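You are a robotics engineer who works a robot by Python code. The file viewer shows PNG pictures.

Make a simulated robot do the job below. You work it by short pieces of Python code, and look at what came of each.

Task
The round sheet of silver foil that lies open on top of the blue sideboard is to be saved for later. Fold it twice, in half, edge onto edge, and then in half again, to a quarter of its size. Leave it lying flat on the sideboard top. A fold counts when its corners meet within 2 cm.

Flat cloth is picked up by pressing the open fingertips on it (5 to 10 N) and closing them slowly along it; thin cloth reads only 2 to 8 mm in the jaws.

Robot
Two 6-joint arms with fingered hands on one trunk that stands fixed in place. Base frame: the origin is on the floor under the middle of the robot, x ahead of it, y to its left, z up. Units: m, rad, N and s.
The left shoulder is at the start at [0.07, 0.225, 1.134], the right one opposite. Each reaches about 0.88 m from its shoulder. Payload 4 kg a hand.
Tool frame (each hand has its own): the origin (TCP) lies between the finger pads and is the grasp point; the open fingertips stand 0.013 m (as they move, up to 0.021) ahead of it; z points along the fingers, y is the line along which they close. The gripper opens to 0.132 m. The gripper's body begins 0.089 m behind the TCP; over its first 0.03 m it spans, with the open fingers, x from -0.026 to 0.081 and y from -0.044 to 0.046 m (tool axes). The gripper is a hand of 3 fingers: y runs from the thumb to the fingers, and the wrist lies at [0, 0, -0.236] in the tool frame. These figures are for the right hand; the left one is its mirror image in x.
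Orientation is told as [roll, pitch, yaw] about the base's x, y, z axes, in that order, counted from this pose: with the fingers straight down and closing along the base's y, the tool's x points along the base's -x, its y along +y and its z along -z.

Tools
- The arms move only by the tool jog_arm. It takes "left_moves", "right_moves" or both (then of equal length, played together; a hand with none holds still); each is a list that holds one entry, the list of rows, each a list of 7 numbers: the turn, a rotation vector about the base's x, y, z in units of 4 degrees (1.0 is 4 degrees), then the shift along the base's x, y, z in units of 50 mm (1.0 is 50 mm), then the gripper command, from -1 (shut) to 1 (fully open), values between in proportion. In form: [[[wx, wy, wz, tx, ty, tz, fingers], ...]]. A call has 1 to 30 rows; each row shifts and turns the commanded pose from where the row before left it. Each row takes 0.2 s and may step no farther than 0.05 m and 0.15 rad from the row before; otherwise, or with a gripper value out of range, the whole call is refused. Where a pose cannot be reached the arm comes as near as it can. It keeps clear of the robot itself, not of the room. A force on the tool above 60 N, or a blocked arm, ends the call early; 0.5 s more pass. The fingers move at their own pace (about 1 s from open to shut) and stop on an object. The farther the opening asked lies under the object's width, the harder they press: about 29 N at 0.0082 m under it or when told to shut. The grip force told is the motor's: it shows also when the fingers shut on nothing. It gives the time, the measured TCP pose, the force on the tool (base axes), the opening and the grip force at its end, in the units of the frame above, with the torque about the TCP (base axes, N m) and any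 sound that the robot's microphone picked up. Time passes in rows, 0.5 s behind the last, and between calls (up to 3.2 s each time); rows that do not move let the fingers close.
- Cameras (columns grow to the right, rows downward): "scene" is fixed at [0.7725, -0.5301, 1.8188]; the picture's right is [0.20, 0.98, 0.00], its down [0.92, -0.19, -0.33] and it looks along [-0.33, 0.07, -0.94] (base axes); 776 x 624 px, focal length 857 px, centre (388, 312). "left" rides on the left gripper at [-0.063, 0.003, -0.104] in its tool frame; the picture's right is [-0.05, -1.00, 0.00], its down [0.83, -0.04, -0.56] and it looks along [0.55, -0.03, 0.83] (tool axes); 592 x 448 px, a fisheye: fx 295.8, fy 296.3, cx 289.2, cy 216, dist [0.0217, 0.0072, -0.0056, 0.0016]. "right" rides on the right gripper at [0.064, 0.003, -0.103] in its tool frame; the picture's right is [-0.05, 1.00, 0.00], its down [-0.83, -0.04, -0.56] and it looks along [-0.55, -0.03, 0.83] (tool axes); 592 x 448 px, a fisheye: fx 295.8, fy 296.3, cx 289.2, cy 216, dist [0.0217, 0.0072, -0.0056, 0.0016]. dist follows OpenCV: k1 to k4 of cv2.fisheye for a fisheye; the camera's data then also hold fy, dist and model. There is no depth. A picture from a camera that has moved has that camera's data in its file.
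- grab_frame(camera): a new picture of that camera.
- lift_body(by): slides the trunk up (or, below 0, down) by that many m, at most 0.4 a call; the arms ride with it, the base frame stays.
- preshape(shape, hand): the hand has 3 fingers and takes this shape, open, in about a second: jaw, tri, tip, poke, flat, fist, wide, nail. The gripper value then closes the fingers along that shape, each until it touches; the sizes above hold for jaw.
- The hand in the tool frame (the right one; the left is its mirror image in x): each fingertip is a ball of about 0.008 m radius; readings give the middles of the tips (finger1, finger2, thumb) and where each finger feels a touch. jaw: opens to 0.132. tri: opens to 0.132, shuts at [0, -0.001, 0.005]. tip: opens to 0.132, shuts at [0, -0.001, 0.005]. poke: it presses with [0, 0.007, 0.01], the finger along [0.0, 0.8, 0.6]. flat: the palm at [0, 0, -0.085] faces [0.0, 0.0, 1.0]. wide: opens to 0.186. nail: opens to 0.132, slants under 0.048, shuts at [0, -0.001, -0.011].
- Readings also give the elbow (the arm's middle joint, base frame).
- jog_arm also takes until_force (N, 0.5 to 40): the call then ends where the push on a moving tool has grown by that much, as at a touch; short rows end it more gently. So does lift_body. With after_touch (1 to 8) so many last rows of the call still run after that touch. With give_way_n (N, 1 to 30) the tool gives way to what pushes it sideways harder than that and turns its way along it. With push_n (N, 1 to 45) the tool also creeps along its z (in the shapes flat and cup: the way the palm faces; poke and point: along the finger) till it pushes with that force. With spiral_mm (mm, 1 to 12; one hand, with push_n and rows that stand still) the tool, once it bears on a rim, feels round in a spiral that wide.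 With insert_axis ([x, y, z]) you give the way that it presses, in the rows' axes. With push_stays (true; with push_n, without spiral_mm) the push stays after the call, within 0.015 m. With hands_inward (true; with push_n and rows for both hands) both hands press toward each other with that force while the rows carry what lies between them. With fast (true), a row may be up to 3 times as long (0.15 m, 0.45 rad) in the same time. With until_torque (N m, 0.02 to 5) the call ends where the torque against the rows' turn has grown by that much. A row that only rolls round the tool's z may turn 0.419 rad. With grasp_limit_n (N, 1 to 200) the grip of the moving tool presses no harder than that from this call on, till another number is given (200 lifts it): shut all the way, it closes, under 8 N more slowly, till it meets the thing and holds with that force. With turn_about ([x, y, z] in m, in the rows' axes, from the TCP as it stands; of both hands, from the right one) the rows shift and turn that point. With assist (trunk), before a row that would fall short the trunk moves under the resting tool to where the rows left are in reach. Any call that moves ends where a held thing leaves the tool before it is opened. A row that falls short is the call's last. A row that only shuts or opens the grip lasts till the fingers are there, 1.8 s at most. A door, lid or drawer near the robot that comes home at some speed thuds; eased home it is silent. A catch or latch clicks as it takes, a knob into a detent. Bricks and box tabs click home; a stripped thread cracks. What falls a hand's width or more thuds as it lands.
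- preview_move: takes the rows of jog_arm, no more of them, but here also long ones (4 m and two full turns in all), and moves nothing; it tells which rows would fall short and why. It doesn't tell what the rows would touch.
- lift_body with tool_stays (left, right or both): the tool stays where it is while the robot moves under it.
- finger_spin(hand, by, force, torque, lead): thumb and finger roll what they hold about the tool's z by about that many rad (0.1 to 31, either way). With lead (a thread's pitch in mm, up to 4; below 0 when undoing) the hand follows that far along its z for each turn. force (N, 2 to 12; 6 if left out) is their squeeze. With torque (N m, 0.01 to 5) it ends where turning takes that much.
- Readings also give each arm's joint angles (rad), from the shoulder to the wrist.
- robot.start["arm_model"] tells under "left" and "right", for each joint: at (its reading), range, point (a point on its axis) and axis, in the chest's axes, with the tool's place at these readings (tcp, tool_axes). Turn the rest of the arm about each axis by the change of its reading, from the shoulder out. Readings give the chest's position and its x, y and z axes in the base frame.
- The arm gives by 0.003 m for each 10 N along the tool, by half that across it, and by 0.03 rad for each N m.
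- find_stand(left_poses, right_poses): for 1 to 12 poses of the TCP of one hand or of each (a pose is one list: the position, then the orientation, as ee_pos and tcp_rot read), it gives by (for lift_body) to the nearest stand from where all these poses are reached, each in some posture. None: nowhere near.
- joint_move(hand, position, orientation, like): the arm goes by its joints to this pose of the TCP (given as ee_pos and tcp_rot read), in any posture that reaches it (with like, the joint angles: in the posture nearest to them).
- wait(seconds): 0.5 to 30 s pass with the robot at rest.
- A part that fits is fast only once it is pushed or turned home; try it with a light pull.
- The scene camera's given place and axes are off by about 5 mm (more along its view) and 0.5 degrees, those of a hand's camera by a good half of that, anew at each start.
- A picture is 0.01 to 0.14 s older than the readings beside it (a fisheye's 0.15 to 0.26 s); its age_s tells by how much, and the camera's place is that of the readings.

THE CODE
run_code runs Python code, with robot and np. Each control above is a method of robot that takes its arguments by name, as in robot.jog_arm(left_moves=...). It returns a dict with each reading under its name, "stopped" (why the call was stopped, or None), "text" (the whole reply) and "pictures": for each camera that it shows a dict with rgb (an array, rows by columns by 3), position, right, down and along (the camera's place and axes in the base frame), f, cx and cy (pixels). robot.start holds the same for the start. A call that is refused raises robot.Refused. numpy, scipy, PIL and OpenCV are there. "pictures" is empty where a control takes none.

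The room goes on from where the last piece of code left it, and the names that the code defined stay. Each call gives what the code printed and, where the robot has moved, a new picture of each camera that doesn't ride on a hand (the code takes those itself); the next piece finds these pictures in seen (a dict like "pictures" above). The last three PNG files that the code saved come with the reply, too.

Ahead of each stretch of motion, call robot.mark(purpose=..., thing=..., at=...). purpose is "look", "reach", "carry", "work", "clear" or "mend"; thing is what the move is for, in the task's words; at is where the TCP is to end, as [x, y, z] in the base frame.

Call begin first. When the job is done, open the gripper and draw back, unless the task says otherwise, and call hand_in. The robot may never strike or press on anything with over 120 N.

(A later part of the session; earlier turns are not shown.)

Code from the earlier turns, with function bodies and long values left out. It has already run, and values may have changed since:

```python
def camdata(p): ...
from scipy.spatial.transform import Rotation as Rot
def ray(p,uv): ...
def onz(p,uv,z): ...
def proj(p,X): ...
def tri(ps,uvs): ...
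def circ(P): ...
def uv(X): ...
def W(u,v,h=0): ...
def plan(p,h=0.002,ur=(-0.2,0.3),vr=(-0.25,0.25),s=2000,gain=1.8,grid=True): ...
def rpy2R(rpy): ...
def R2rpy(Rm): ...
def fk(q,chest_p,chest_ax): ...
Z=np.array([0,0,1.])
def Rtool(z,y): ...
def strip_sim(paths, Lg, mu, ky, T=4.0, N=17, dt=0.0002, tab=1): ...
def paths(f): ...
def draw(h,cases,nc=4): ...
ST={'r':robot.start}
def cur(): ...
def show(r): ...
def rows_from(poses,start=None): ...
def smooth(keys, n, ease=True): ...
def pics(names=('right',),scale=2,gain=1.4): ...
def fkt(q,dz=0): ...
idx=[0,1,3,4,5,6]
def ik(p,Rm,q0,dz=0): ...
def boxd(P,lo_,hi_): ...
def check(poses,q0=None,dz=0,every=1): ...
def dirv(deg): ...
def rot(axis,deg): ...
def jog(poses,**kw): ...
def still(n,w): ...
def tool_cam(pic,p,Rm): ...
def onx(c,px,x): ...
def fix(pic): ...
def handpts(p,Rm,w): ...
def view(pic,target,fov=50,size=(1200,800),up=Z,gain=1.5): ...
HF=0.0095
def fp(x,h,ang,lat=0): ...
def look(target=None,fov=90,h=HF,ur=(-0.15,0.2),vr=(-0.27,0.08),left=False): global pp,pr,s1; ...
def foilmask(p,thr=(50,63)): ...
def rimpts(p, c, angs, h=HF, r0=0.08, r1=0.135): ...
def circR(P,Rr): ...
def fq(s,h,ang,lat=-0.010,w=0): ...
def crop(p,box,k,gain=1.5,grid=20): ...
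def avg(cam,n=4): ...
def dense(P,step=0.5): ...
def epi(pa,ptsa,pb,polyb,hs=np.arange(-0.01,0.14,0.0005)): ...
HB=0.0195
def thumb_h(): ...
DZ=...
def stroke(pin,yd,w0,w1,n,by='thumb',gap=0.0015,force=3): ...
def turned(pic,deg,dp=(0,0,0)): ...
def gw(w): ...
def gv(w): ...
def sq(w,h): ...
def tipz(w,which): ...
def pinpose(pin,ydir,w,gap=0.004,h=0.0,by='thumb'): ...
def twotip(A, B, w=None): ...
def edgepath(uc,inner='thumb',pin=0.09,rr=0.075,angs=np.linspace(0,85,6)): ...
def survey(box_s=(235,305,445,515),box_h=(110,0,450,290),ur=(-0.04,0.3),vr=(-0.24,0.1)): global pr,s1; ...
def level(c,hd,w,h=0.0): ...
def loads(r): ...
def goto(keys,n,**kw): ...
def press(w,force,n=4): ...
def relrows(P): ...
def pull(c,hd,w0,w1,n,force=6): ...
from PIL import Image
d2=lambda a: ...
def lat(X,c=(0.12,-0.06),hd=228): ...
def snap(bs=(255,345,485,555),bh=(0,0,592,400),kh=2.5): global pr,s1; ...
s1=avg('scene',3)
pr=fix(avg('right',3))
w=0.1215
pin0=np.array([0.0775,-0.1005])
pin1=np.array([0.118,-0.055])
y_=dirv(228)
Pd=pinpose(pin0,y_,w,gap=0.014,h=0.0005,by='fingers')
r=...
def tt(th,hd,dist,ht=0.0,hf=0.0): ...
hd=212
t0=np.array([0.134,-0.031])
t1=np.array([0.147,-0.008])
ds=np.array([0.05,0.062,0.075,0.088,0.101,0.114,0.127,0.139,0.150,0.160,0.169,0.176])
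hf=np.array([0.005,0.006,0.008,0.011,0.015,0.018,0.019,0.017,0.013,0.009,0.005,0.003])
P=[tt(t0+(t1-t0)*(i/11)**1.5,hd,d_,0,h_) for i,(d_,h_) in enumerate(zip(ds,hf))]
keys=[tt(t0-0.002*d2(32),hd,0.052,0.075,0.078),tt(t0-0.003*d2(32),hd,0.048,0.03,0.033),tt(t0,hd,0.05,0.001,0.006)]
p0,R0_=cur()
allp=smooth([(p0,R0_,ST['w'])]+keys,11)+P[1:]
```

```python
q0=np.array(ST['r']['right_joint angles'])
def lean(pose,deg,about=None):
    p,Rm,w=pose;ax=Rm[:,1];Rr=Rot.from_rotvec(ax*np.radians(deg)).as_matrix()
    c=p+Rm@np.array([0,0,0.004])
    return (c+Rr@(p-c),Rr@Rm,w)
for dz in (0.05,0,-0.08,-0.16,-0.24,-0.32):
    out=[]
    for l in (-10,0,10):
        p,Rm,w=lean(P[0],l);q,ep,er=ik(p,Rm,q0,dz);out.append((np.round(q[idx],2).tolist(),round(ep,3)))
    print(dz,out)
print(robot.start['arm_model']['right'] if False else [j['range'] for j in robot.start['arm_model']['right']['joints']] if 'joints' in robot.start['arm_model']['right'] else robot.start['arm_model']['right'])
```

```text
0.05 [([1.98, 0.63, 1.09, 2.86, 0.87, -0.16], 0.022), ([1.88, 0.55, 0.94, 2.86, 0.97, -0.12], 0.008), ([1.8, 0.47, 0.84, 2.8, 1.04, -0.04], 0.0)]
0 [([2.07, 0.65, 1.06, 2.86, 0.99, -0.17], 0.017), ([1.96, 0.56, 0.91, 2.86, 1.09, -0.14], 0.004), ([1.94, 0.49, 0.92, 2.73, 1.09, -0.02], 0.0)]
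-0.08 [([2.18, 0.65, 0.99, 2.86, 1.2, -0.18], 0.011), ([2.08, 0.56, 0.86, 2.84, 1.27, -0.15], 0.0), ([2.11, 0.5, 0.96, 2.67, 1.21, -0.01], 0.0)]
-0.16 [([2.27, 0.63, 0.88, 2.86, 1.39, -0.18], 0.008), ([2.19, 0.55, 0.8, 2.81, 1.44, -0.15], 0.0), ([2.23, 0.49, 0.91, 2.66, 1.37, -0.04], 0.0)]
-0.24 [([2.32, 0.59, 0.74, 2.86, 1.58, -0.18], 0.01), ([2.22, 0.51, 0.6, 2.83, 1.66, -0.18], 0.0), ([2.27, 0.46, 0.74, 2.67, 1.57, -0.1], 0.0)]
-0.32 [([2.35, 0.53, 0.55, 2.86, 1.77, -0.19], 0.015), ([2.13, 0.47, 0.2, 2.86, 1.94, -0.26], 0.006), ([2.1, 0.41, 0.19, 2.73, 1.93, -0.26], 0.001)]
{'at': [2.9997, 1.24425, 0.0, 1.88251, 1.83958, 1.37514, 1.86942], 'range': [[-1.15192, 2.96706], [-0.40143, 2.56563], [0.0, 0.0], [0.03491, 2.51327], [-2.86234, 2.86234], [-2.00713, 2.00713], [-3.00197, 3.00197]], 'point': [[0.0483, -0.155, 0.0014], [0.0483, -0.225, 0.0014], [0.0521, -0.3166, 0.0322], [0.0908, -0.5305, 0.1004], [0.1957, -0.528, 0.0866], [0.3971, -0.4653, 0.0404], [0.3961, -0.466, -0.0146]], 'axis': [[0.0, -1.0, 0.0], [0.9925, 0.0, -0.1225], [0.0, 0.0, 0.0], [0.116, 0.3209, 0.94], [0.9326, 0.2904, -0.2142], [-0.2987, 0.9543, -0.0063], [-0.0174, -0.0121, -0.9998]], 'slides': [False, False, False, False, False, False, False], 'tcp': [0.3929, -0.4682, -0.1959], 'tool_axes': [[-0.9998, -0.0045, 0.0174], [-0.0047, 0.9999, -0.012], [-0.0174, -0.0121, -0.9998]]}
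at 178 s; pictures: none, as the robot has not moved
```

```python
ln=np.interp(np.arange(12),[0,6,11],[7,6,0])
P=[lean(p_,l_) for p_,l_ in zip(P,ln)]
keys=[lean(k_,7) for k_ in keys]
allp=smooth([(p0,R0_,ST['w'])]+keys,11)+P[1:]
pv=robot.preview_move(right_moves=[rows_from(allp)])['text'];print(pv)
if pv.startswith('every'):
    robot.mark(purpose='mend',thing='curled side of the silver foil',at=list(P[-1][0]))
    r=goto(keys,11);print(thumb_h(),np.round(loads(r),2))
    snap((270,310,490,520))
```

```text
every row is in reach
right fingertips at the last pose, as now bent (base frame): [[0.483, -0.502, 0.804], [0.489, -0.479, 0.805], [0.623, -0.524, 0.802]]
t 180.6 stop None uvh [ 0.1208 -0.0508  0.0278] rpy [ 7.1  6.6 77.5] F(uvz) [-0.2  0.1  0.2] T [-0.02, 0.0, 0.0] w 0.0299 gf 0.0
  tips [[0.0123, 0.023, 0.0046], [-0.0114, 0.0219, 0.0058], [0.0, -0.024, 0.0043]] q [2.112, 0.525, 0.0, 0.935, 2.721, 1.227, -0.061] elbow [ 0.0196 -0.3282  0.3818] chest [0.0205, 0.0001, 1.0528]
   {"right joints allow a turn about the tool's z of": [2.967, -2.793]}
[array([ 0.0977, -0.0637,  0.0275]), array([ 0.1178, -0.0756,  0.0235]), array([ 0.1327, -0.0308,  0.0206])] [0.2  0.01 0.19 0.  ]
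at 181 s; pictures: scene, a.png, b.png
```

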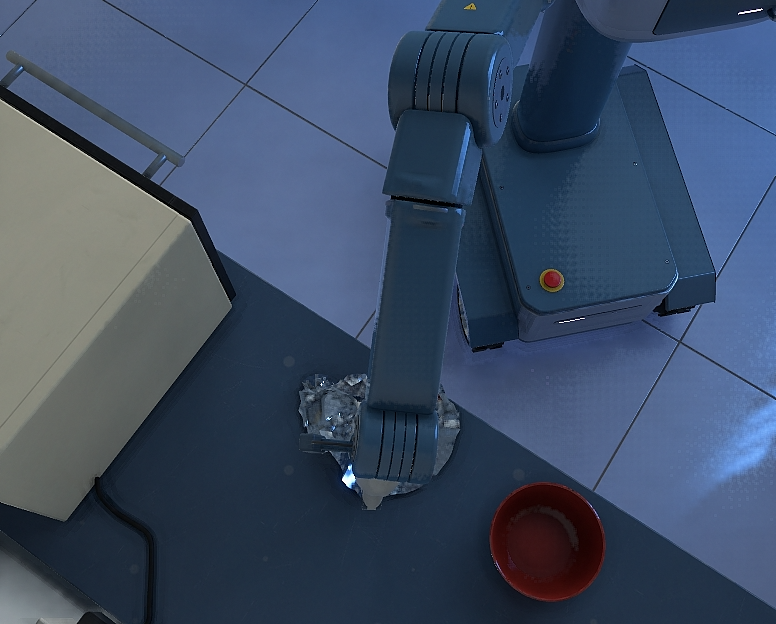

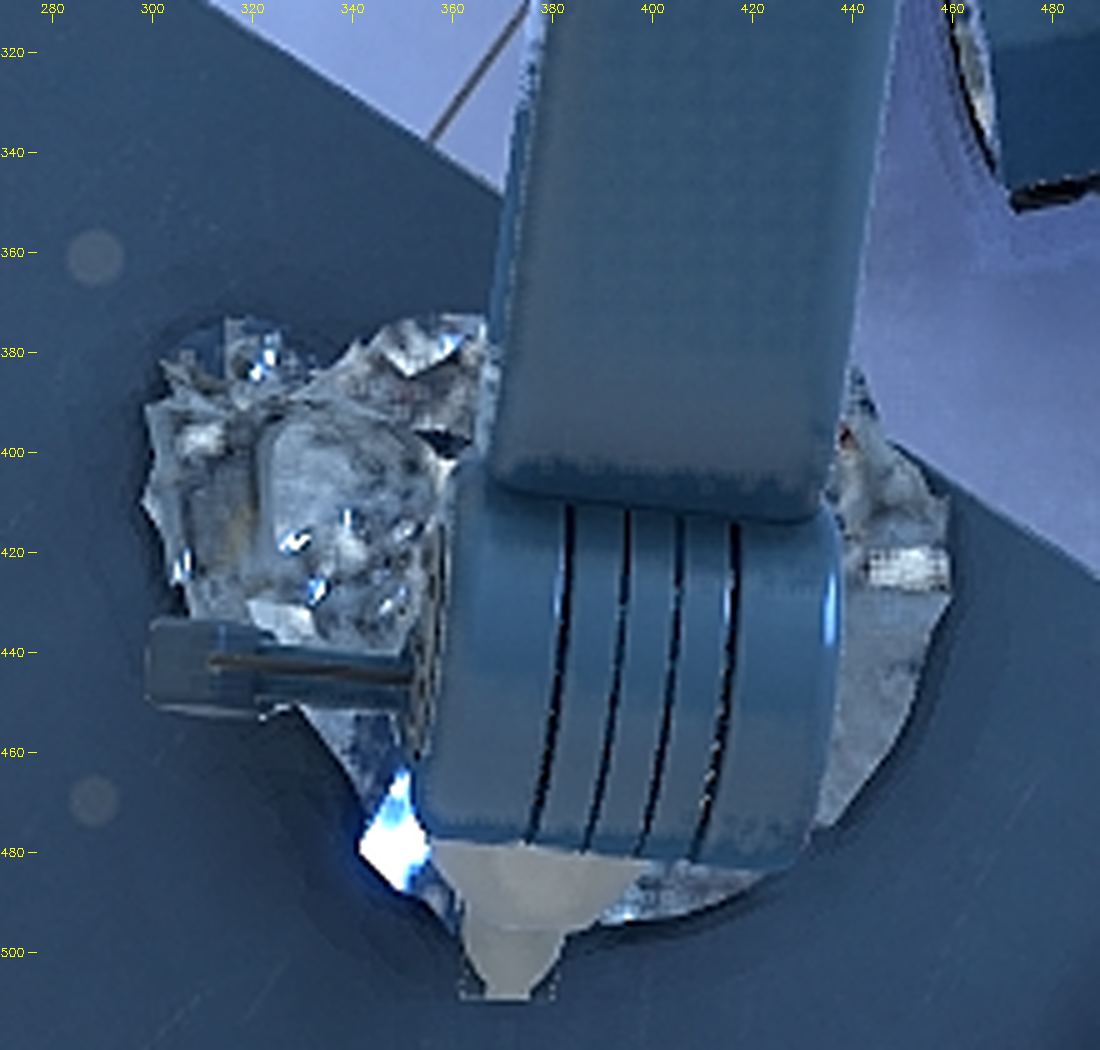

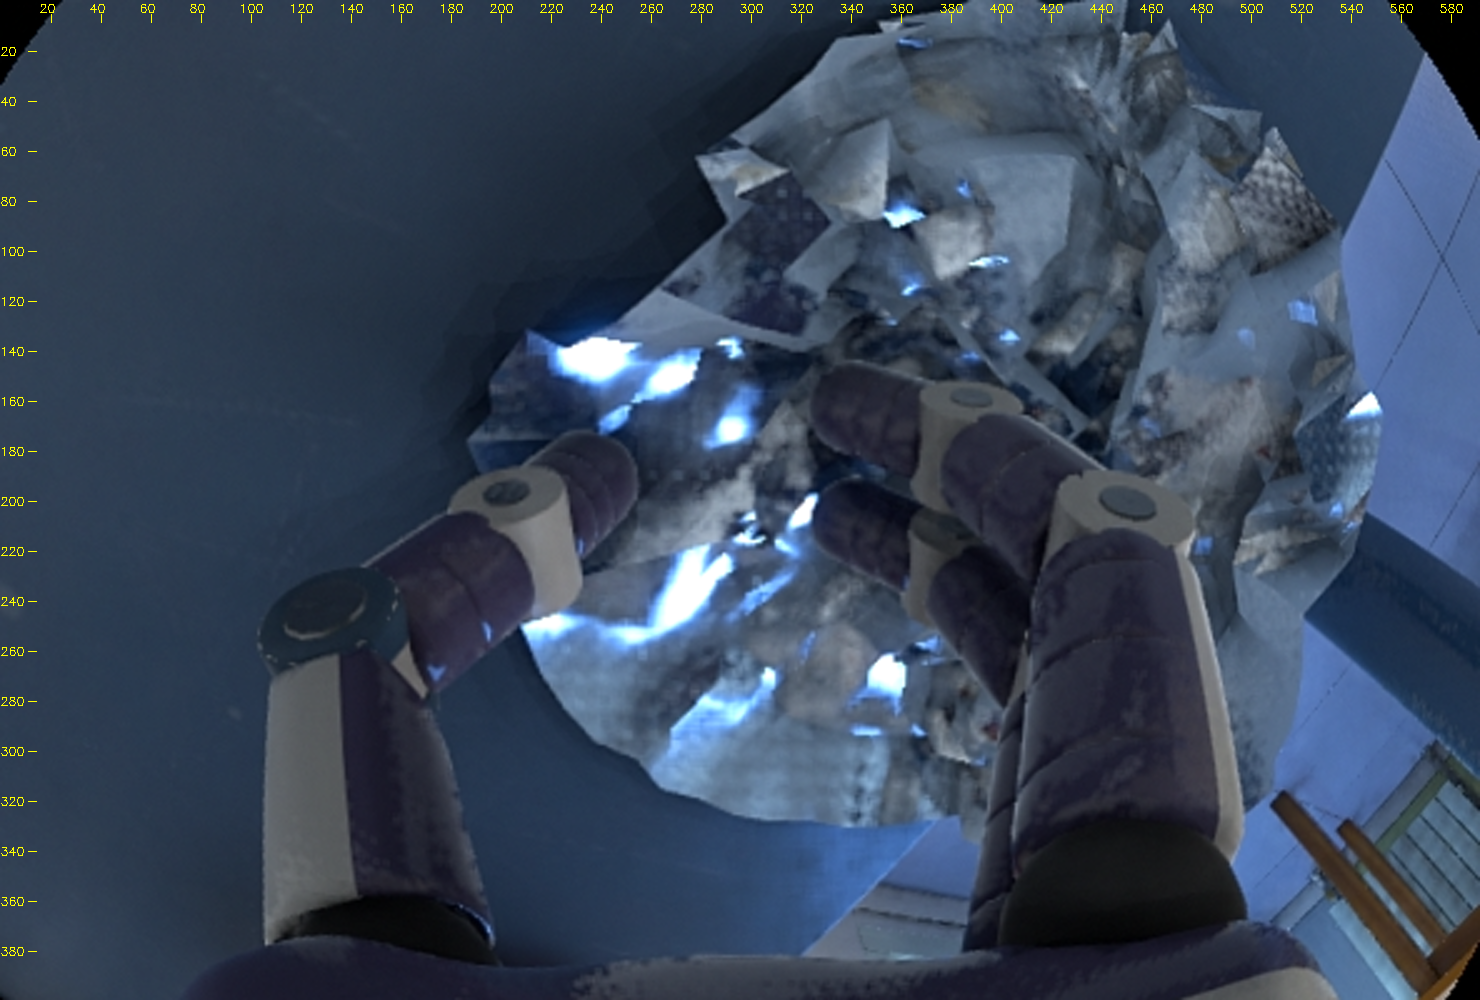

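```python
w0=P[0][2]
r=robot.jog_arm(right_moves=[still(2,ST['w'])+relrows(P)+still(1,P[-1][2])],push_n=2.0);show(r);ST['w']=P[-1][2];print(thumb_h(),np.round(loads(r),2))
snap((270,300,490,540),(0,0,592,400))
```

```text
t 183.9 stop None uvh [ 0.0978 -0.0825  0.0199] rpy [ 1.4 -0.5 76.3] F(uvz) [-0.3  1.   0. ] T [0.0, -0.01, -0.01] w 0.1553 gf 0.1
  tips [[0.0124, 0.087, -0.0032], [-0.0123, 0.087, -0.0033], [-0.0003, -0.0882, -0.0032]] q [2.346, 0.702, 0.0, 1.281, 2.592, 1.018, 0.012] elbow [-0.0523 -0.3353  0.4159] chest [0.0209, 0.0001, 1.0528]
   {"right joints allow a turn about the tool's z of": [2.967, -2.967]}
[array([ 0.0416, -0.1499,  0.0252]), array([ 0.0626, -0.1628,  0.0255]), array([ 0.1444, -0.0075,  0.0209])] [ 0.   -0.06  0.06  0.01]
at 184 s; pictures: scene, a.png, b.png
```

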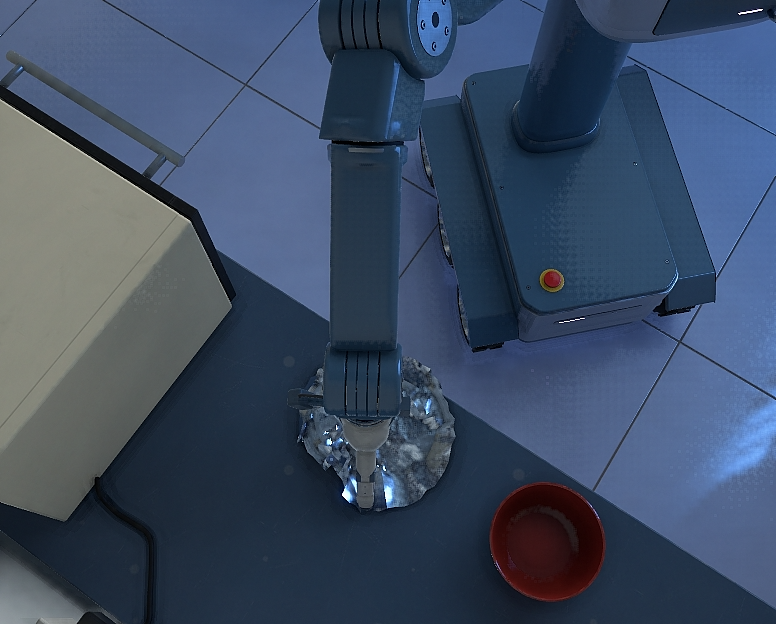

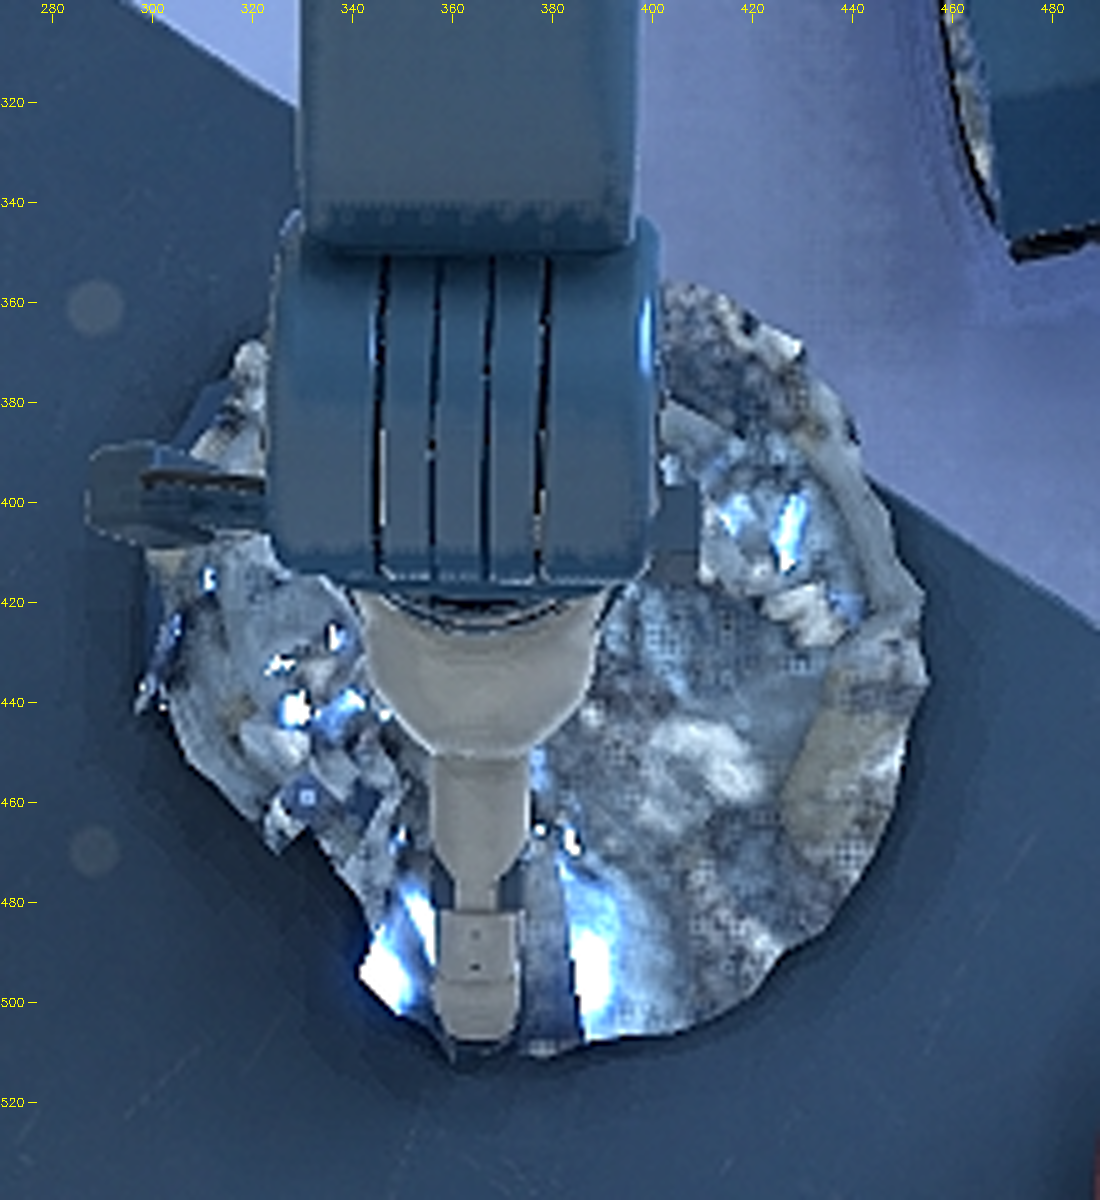

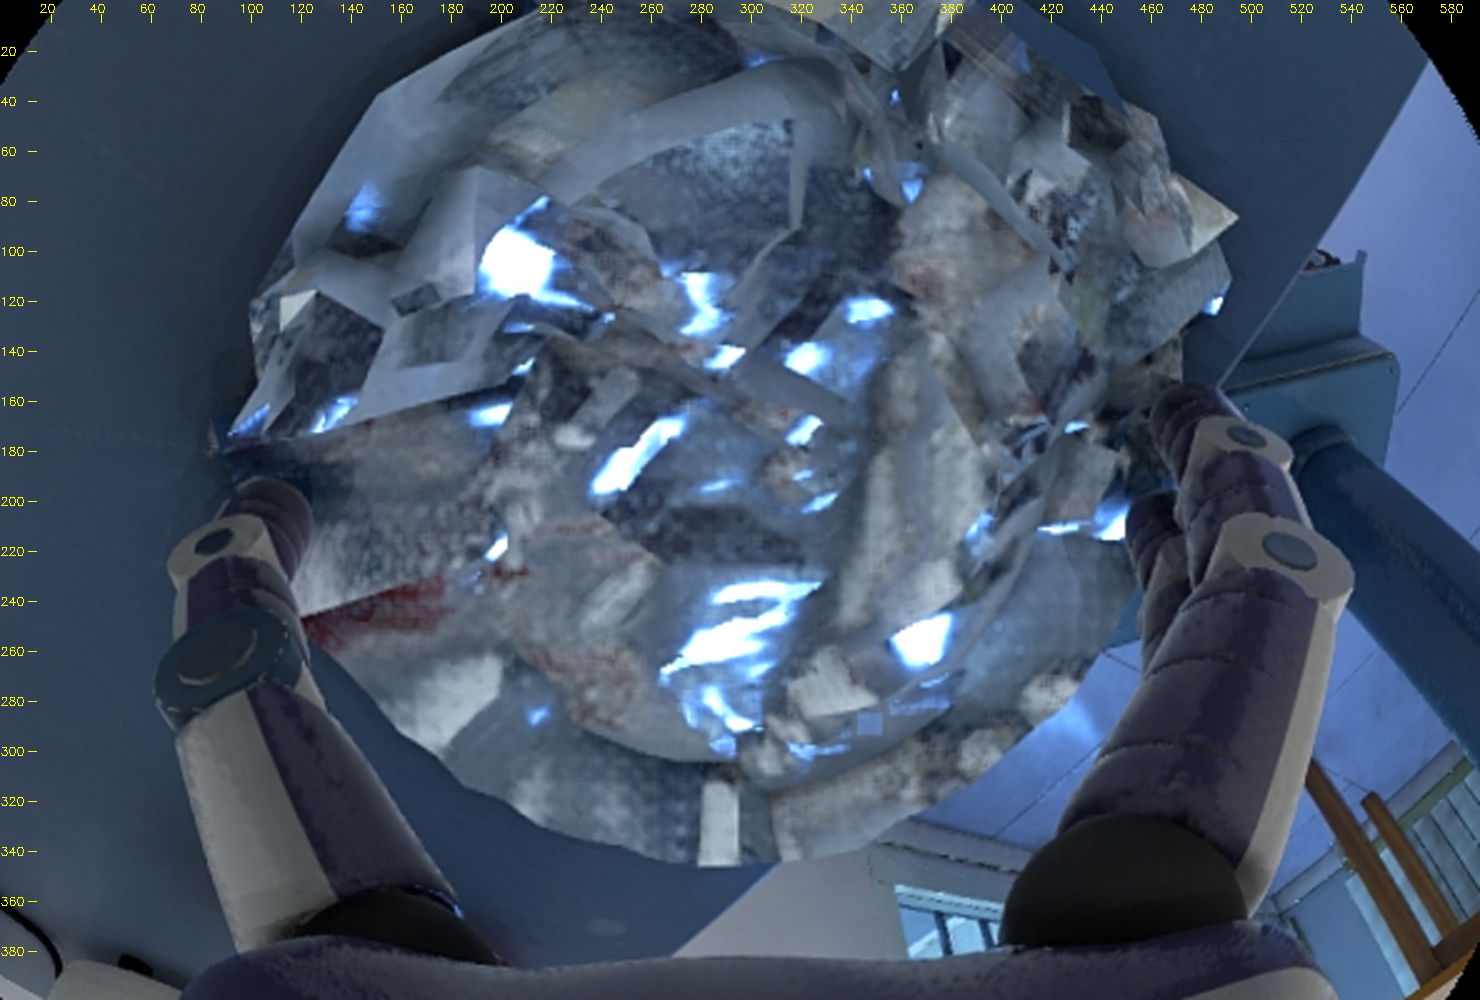

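```python
s1=avg('scene',3);pr=fix(avg('right',4))
Image.fromarray(crop(pr,(370,40,560,290),5,1.6)).save('a.png')
Image.fromarray(crop(pr,(50,90,220,300),5,1.6)).save('b.png')
Image.fromarray(np.hstack([plan(s1,h=HF,ur=(-0.06,0.24),vr=(-0.23,0.05),s=2600,gain=1.6),plan(pr,h=HF,ur=(-0.06,0.24),vr=(-0.23,0.05),s=2600,gain=1.3)])).save('c.png')
```

```text
at 184 s; pictures: a.png, b.png, c.png
```

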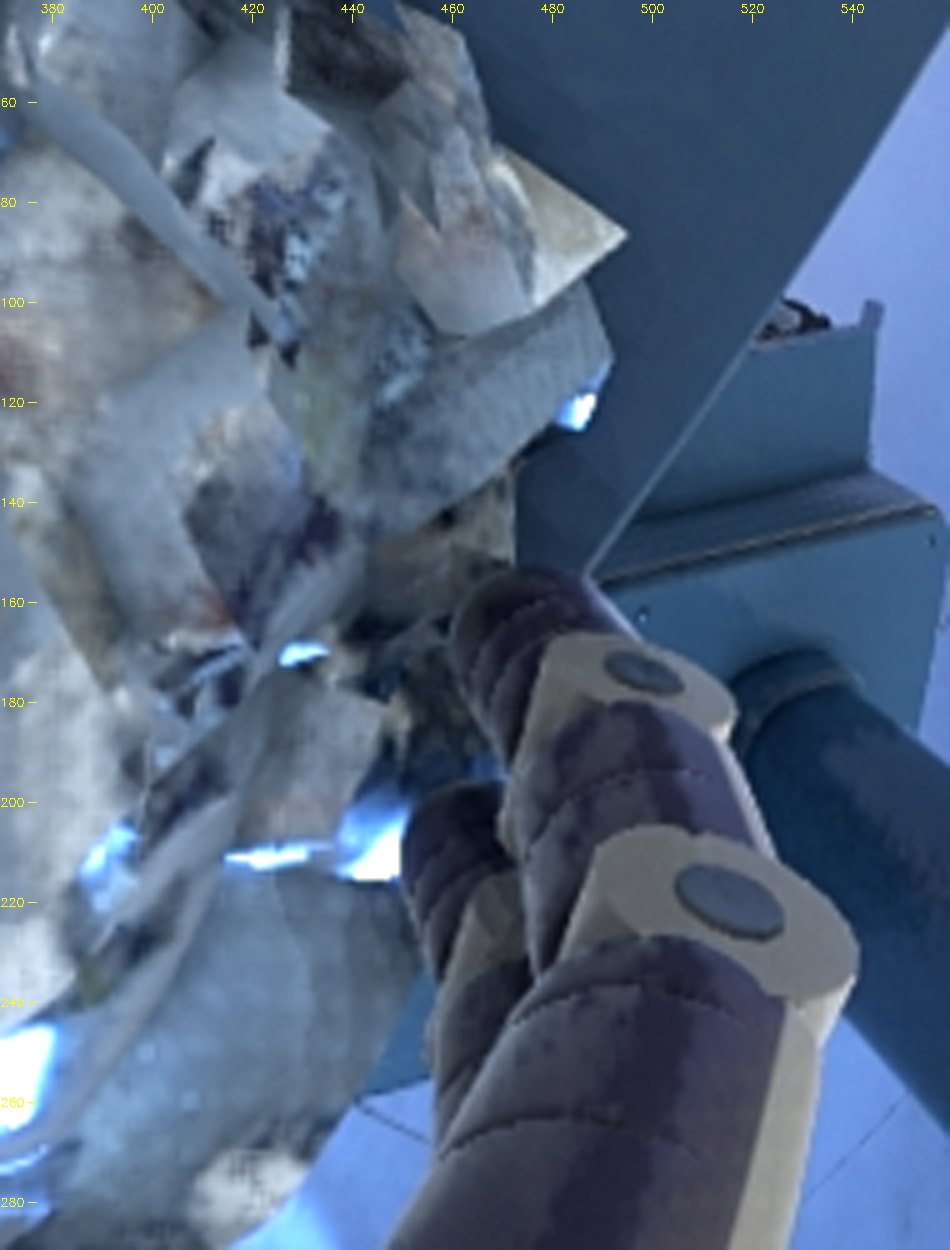

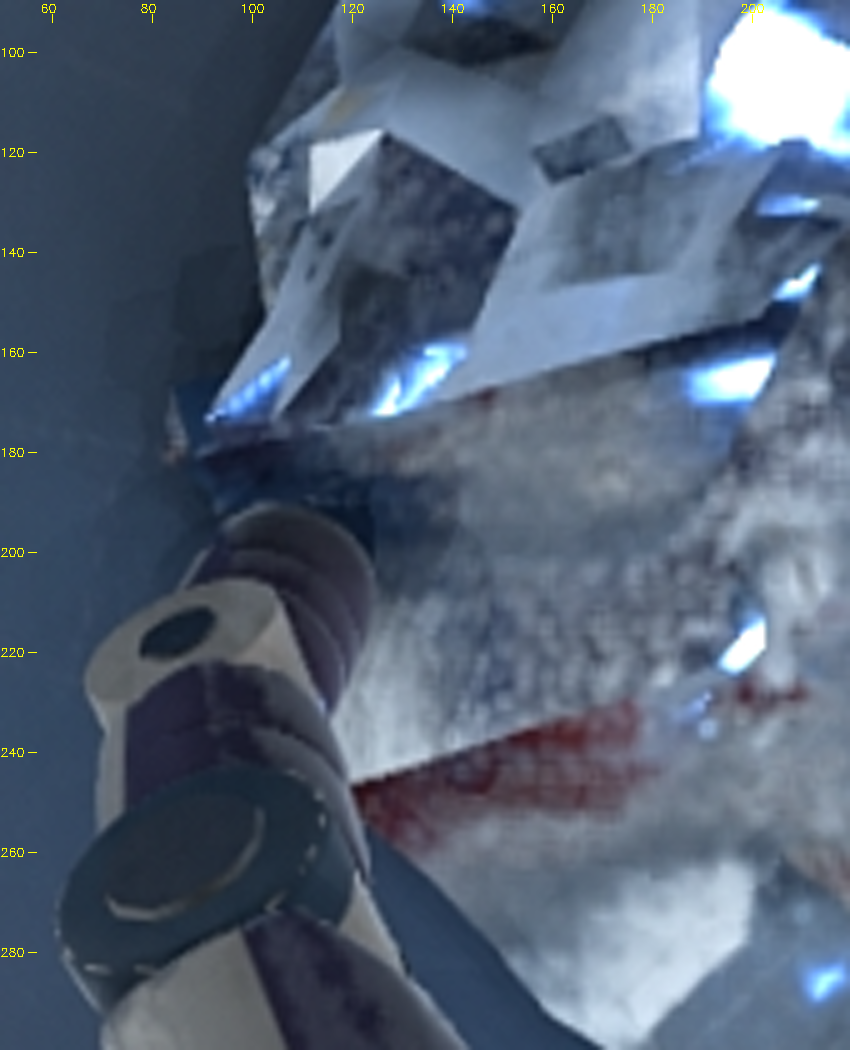

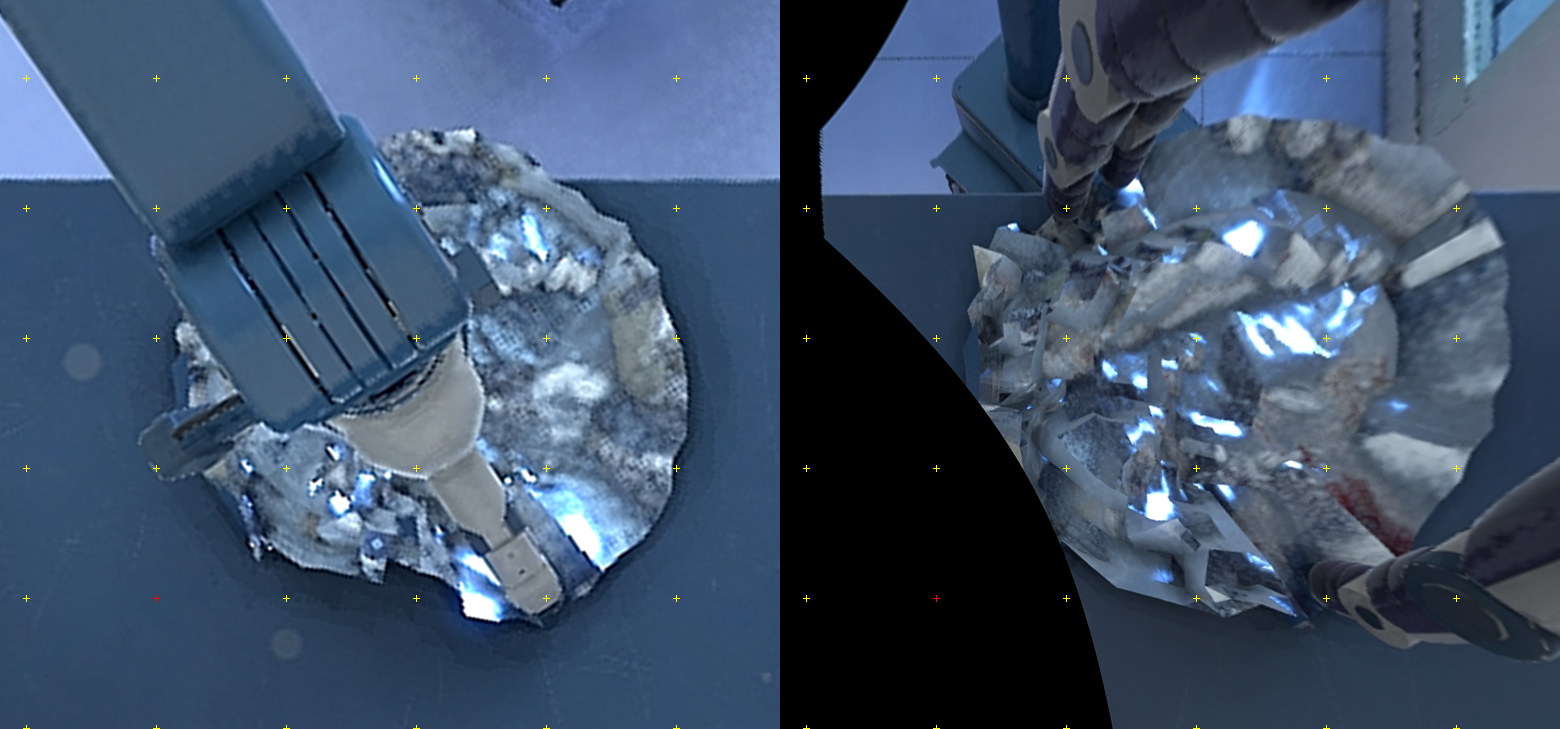

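```python
th=np.array([0.1435,-0.0085]);hd=211
keys=[tt(th,hd,0.170,0.0008,0.014),tt(th,hd,0.160,0.0008,0.012),tt(th,hd,0.158,0.0005,0.0005)]
r=goto(keys,5);w=ST['w'];print(thumb_h(),np.round(loads(r),2))
r=press(w,4,3)
snap((270,300,490,540),(0,0,592,400))
```

```text
t 185.4 stop None uvh [ 0.1042 -0.0761  0.0262] rpy [ 0.2  0.2 75.7] F(uvz) [-0.4  0.   6.8] T [-0.03, -0.13, -0.04] w 0.1119 gf 3.8
  tips [[0.0122, 0.0611, 0.0074], [-0.012, 0.0599, 0.0073], [0.0001, -0.0565, 0.0078]] q [2.34, 0.686, 0.0, 1.265, 2.601, 1.007, 0.024] elbow [-0.0482 -0.3385  0.4138] chest [0.0191, -0.0021, 1.0544]
   {'right_touch': [None, None, [0.0002, -0.0573, 0.0159]], "right joints allow a turn about the tool's z of": [2.967, -2.967]}
[array([ 0.0621, -0.1221,  0.019 ]), array([ 0.0835, -0.1336,  0.019 ]), array([ 0.1332, -0.0276,  0.0182])] [6.8  2.37 4.43 0.13]
t 186.2 stop None uvh [ 0.1051 -0.0756  0.0246] rpy [ 0.3  0.1 75.7] F(uvz) [-0.1 -0.3  2.4] T [-0.02, -0.06, -0.05] w 0.1066 gf 0.5
  tips [[0.0118, 0.062, 0.0051], [-0.0119, 0.0605, 0.0061], [-0.0003, -0.0609, 0.0039]] q [2.337, 0.686, 0.0, 1.265, 2.601, 1.007, 0.024] elbow [-0.0479 -0.3363  0.4138] chest [0.0194, -0.0023, 1.0545]
   {'left_mean force': [-0.01, 0.24, -0.24], 'right_mean force': [-0.24, 0.24, 2.39], "right joints allow a turn about the tool's z of": [2.967, -2.967]}
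  balls [array([ 0.063 , -0.1227,  0.0199]), array([ 0.0841, -0.1336,  0.0188]), array([ 0.1368, -0.0237,  0.0203])] load total/fingers/thumb [2.4  0.69 1.71 0.06]
at 186 s; pictures: scene, a.png, b.png
```

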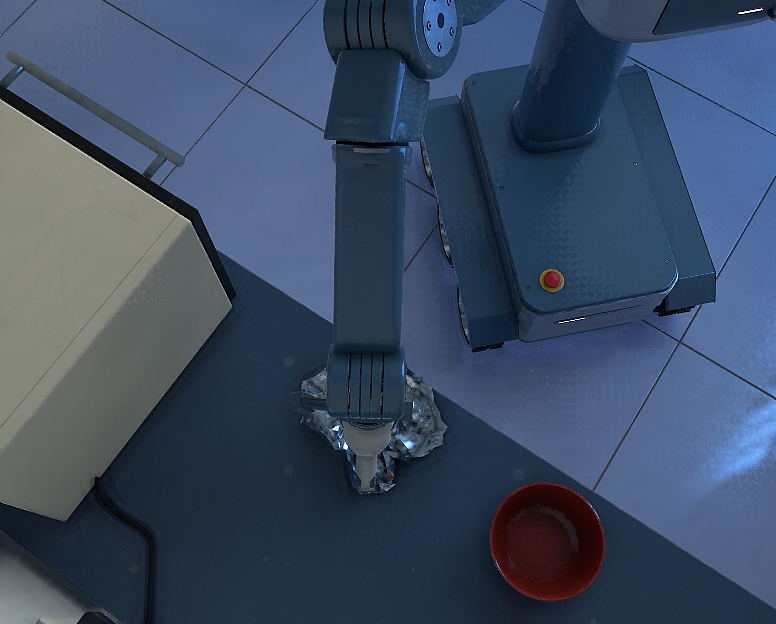

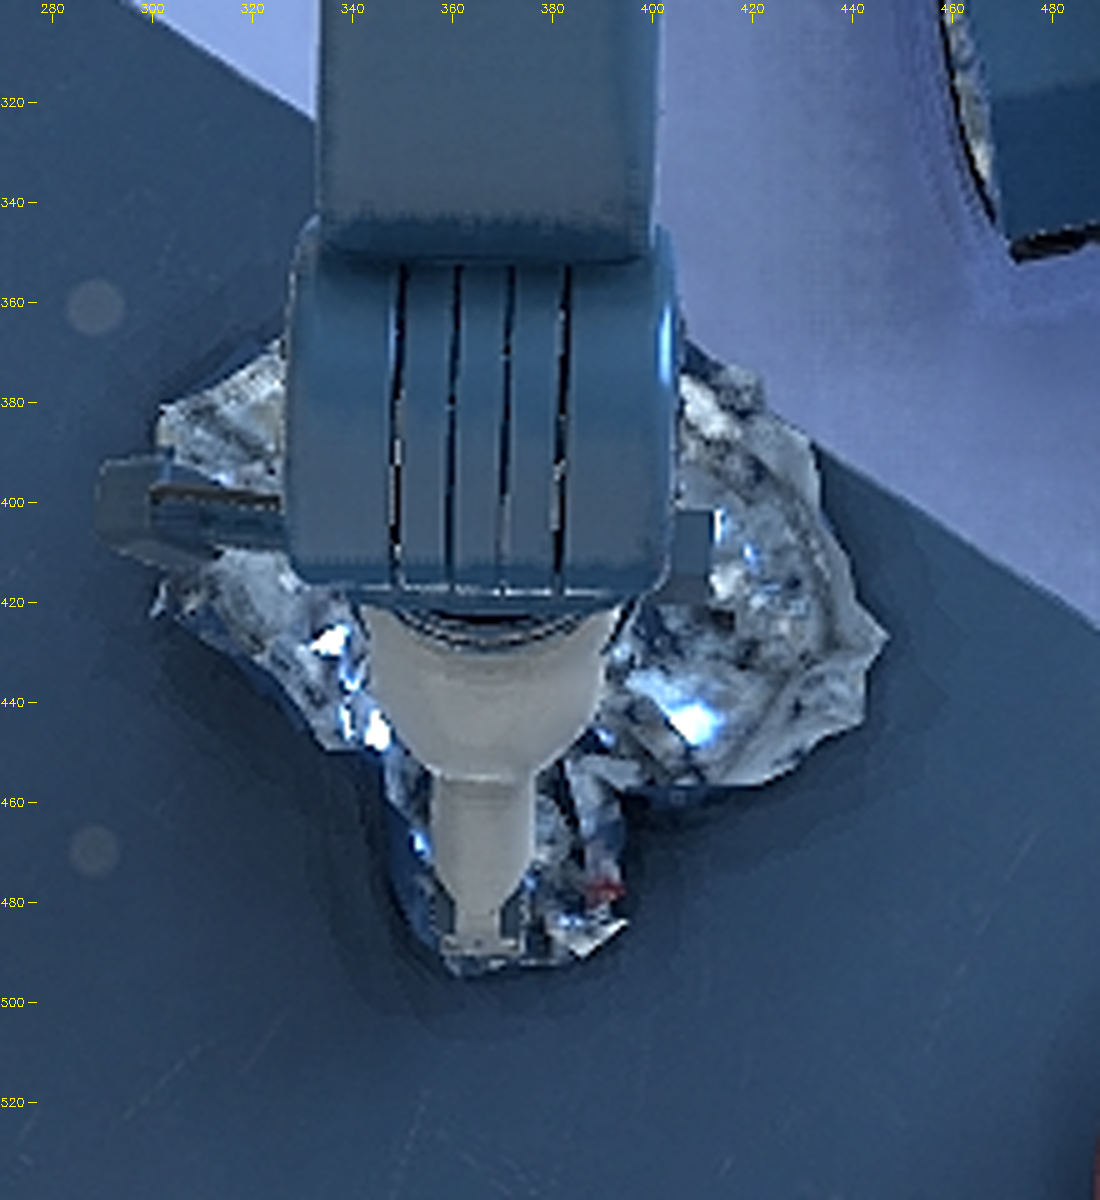

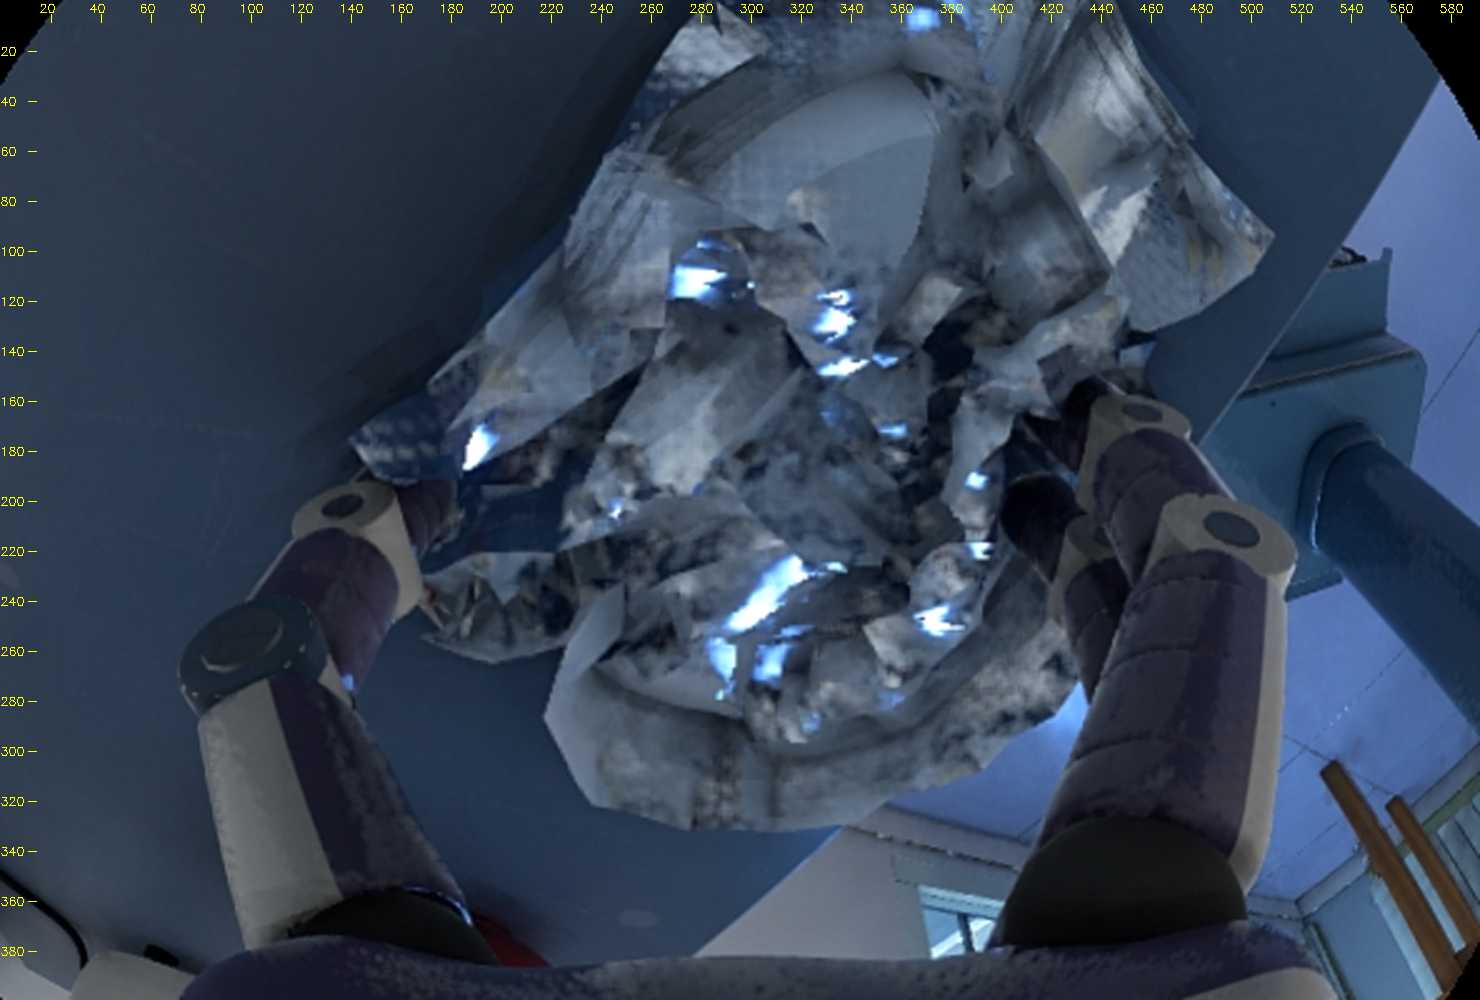

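```python
hd=211;c0=np.array([0.1051,-0.0756]);c1=c0+0.014*d2(31)
ws=[0.1066,0.145,0.1485,0.152,0.1555,0.159,0.1625,0.166,0.1695]
P=[level(c0+(c1-c0)*i/8,hd,w_) for i,w_ in enumerate(ws)]
P[0]=(P[0][0]-0.0015*Z,P[0][1],P[0][2])
Pl=(P[-1][0]+0.02*Z,P[-1][1],0.173)
robot.mark(purpose='mend',thing='bunched silver foil',at=list(P[-1][0]))
r=robot.jog_arm(right_moves=[relrows(P+[Pl])],push_n=3.5);show(r);ST['w']=0.173;print(thumb_h(),np.round(loads(r),2))
snap((270,300,490,540),(0,0,592,400))
```

```text
t 188.5 stop None uvh [ 0.1113 -0.0651  0.0323] rpy [ 0.6  0.2 75.6] F(uvz) [ 0.1  0.1 -0.2] T [-0.03, -0.02, 0.02] w 0.1718 gf 0.1
  tips [[0.0126, 0.0955, -0.0075], [-0.0116, 0.0947, -0.0076], [-0.0002, -0.0956, -0.0096]] q [2.297, 0.653, 0.0, 1.182, 2.662, 1.049, -0.019] elbow [-0.0325 -0.3338  0.4115] chest [0.019, -0.0022, 1.0545]
   {"right joints allow a turn about the tool's z of": [2.967, -2.793]}
[array([ 0.0514, -0.1404,  0.0408]), array([ 0.0725, -0.1522,  0.0408]), array([0.1608, 0.0168, 0.0409])] [-0.2  -0.24  0.04  0.03]
at 188 s; pictures: scene, a.png, b.png
```

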